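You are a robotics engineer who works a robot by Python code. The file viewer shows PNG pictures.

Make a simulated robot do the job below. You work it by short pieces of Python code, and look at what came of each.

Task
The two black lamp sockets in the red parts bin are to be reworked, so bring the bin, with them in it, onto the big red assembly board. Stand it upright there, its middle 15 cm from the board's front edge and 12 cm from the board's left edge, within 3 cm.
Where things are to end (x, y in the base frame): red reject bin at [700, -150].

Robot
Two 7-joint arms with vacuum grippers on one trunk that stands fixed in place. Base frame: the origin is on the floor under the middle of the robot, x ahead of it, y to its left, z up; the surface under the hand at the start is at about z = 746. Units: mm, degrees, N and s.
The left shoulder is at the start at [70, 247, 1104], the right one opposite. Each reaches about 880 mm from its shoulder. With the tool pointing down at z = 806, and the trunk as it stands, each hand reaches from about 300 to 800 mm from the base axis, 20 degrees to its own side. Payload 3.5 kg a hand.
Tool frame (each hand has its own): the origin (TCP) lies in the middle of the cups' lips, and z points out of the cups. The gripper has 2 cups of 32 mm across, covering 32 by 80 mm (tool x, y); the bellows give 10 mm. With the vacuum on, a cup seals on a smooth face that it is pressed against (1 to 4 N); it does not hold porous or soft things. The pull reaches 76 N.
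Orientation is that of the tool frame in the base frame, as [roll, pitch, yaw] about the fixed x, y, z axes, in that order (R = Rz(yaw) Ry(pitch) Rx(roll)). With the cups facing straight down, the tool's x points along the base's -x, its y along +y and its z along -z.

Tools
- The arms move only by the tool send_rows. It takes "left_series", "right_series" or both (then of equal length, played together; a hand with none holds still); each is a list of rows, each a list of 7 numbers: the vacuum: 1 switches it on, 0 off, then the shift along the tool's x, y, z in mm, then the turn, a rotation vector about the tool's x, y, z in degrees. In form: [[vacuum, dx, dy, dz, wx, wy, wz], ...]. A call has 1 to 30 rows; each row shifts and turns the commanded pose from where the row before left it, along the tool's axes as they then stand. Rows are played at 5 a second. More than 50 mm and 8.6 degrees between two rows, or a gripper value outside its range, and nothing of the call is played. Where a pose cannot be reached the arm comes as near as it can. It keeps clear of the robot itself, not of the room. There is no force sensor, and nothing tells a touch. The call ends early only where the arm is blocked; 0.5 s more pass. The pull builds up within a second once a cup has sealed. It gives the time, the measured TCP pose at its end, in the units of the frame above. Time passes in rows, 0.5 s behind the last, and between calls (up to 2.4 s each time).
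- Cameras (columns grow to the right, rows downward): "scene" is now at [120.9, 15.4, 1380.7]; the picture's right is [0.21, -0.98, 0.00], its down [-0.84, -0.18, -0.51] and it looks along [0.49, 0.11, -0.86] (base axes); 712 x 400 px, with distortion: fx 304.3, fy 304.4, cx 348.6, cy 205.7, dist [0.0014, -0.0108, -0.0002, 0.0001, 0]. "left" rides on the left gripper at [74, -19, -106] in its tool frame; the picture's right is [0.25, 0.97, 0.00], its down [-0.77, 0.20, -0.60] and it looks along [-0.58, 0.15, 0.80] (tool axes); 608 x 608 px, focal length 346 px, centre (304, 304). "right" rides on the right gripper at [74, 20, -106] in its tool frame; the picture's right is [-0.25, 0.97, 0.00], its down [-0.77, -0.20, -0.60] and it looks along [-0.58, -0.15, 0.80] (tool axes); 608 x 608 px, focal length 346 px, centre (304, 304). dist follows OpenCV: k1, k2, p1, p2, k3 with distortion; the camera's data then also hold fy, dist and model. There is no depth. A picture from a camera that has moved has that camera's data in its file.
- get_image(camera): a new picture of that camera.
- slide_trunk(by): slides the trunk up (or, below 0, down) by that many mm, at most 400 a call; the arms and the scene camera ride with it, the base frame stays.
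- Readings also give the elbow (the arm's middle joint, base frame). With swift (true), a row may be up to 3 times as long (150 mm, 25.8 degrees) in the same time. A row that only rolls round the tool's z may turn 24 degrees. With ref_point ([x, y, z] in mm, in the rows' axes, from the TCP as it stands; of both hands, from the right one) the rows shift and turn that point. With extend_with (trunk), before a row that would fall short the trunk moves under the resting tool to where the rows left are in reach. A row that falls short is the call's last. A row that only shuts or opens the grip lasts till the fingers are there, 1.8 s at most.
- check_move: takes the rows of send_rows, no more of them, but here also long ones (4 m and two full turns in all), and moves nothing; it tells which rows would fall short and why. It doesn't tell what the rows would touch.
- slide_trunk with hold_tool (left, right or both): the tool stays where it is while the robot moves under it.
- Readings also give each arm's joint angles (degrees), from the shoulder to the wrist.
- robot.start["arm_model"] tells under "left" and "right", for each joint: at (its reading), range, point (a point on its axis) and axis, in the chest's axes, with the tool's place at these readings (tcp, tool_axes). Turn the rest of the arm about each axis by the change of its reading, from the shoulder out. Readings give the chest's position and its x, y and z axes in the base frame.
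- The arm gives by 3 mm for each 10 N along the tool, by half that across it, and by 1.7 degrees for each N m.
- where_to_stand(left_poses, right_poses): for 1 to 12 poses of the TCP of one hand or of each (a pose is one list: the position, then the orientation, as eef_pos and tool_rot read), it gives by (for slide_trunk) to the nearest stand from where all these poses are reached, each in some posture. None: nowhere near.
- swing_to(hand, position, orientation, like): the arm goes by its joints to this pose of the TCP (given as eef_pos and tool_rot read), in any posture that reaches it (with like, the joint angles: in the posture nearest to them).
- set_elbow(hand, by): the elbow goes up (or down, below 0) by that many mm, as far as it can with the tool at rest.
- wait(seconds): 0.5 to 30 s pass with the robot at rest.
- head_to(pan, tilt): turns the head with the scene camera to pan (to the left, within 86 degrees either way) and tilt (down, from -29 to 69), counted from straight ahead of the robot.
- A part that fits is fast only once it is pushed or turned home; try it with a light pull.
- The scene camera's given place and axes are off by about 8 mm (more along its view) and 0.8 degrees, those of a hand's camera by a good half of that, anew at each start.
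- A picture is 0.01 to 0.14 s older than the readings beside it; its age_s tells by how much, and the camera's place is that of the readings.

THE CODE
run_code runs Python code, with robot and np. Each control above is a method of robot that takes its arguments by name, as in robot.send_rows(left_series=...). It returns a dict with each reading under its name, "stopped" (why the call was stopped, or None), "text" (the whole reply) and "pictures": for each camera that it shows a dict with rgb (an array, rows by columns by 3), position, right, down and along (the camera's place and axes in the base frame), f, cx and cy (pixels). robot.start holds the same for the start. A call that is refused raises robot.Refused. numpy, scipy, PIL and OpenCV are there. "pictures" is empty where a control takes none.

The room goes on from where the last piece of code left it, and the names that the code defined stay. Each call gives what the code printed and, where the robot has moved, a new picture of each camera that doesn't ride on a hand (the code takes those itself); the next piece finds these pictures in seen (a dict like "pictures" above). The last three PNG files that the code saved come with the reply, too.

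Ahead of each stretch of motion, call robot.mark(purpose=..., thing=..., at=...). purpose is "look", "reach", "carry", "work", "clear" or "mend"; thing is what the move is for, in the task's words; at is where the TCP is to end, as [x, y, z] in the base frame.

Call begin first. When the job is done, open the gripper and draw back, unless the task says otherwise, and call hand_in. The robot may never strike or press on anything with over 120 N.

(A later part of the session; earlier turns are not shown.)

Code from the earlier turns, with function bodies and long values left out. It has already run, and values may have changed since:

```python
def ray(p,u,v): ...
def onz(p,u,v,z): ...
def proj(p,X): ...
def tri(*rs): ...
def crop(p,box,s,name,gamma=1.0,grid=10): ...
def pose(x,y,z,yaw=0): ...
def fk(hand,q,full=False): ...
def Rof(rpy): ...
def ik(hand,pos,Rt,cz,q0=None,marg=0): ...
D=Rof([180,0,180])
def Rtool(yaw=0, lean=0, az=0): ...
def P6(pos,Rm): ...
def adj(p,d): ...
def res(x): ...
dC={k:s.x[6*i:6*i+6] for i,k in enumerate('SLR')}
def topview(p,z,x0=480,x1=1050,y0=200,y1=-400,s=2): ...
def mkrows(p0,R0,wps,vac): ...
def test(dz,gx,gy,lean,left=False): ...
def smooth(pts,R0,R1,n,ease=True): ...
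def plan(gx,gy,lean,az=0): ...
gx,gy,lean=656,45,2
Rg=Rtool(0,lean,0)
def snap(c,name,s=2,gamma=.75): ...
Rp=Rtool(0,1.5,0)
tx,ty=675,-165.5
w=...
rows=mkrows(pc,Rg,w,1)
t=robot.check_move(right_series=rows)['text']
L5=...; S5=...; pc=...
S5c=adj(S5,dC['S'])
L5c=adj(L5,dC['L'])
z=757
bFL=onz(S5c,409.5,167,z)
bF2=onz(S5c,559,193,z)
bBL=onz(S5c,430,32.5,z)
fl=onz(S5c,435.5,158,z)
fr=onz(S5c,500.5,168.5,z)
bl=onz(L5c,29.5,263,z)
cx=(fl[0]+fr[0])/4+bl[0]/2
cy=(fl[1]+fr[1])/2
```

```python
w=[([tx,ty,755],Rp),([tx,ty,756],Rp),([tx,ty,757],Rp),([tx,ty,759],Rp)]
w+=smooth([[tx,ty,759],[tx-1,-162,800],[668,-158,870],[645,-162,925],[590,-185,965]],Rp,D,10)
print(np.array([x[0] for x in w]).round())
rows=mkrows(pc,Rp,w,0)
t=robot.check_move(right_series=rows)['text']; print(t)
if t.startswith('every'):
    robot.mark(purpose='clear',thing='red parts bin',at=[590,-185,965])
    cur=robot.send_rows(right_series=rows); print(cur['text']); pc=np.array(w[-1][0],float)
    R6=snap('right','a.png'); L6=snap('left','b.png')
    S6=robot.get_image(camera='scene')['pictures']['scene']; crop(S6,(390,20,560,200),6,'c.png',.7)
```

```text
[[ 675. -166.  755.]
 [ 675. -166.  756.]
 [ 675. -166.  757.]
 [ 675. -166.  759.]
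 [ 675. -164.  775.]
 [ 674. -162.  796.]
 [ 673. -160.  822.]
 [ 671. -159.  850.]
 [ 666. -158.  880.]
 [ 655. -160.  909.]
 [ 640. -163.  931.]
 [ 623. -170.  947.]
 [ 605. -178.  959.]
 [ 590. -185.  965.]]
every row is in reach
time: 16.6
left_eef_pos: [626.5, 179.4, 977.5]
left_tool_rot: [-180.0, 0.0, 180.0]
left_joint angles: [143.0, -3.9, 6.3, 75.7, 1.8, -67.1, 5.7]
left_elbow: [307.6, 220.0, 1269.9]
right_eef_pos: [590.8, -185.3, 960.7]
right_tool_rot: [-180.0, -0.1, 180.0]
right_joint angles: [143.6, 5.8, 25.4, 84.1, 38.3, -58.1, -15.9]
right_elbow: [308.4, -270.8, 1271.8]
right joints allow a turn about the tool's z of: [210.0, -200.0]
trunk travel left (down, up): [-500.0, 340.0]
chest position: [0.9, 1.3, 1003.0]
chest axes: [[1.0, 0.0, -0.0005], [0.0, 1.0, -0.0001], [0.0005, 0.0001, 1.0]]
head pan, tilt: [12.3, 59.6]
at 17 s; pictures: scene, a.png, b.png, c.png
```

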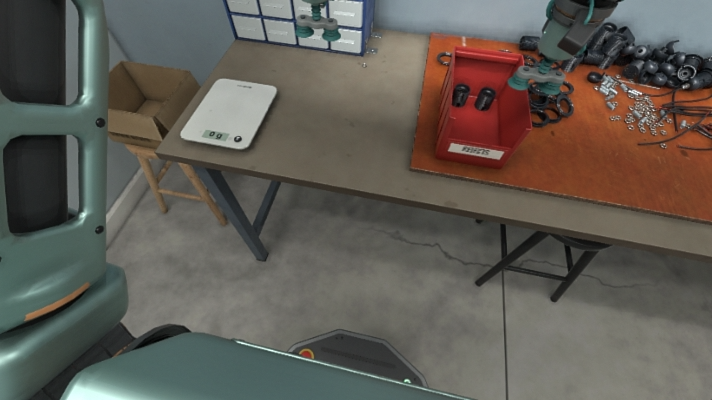

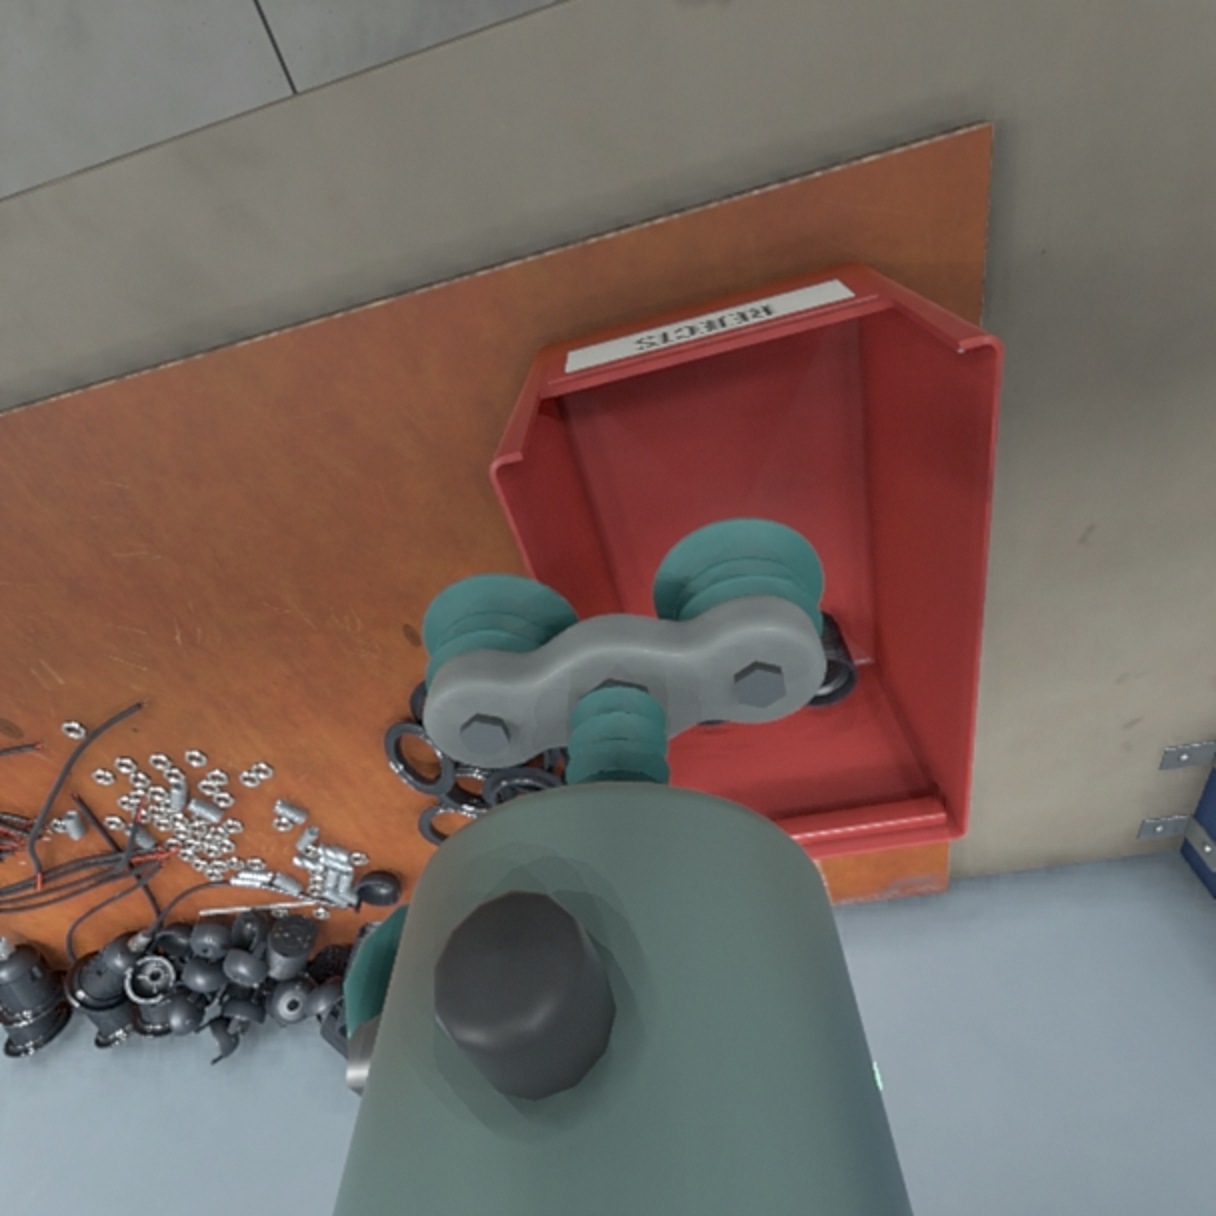

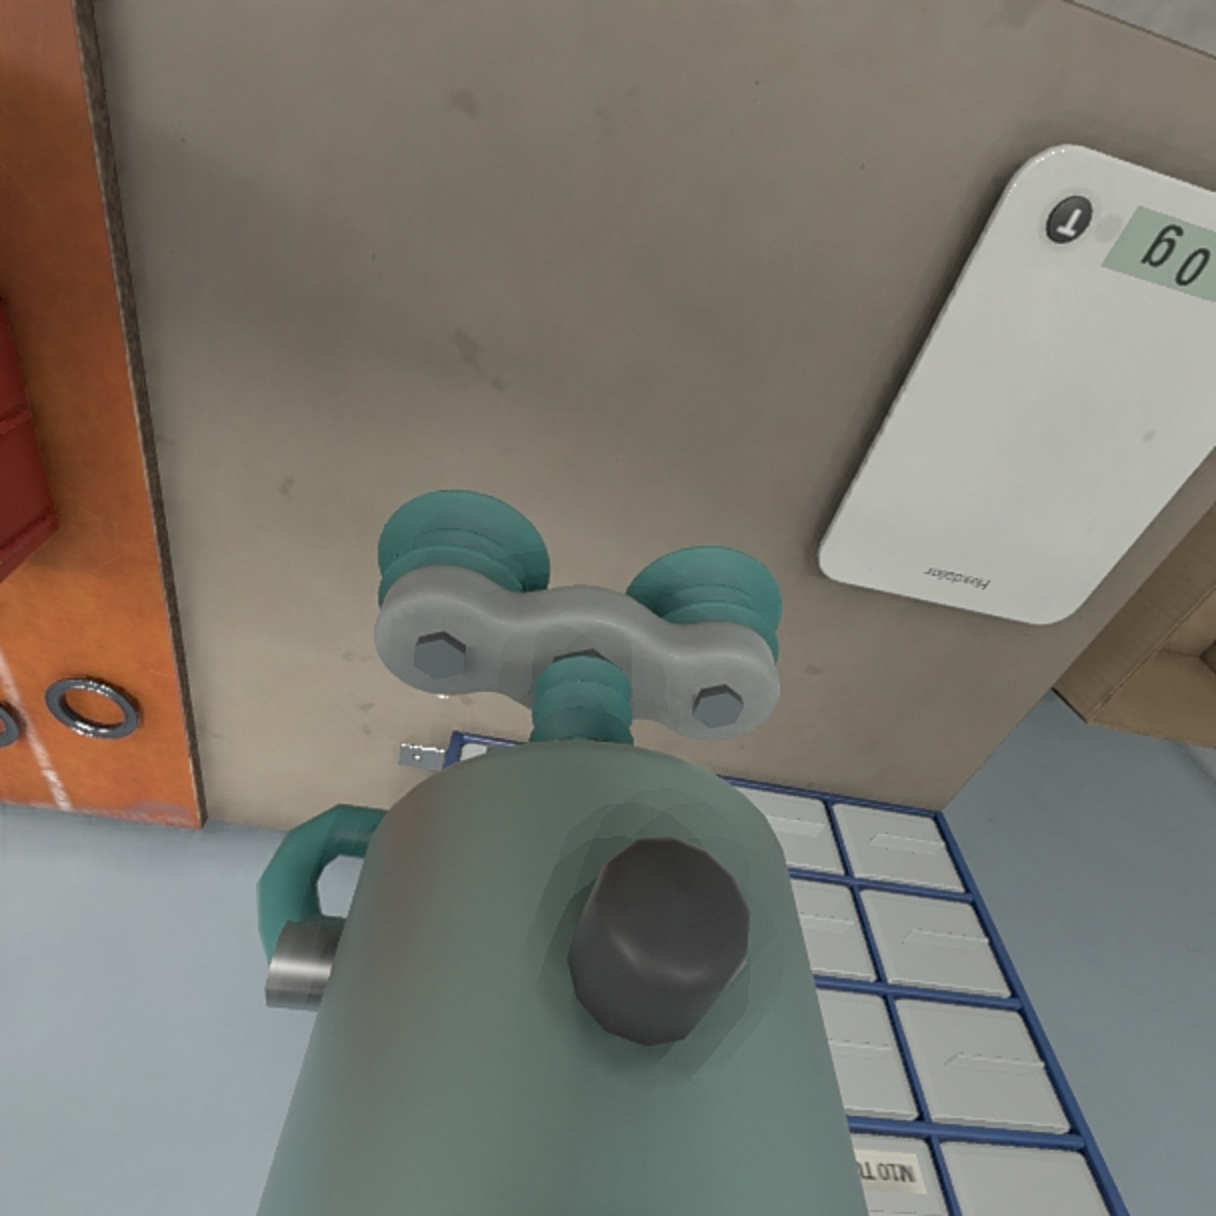

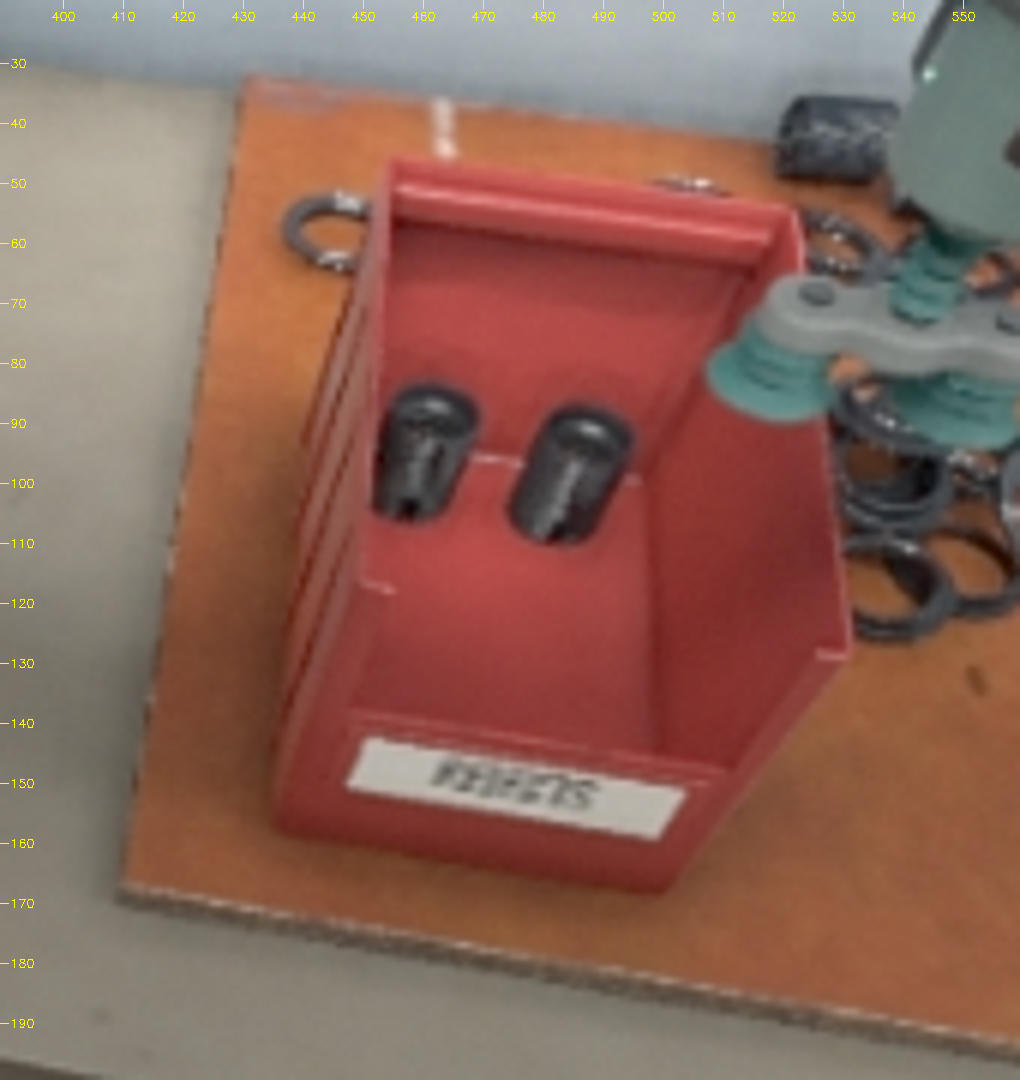

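Request:
hand_in()

```text
Handed in.
```

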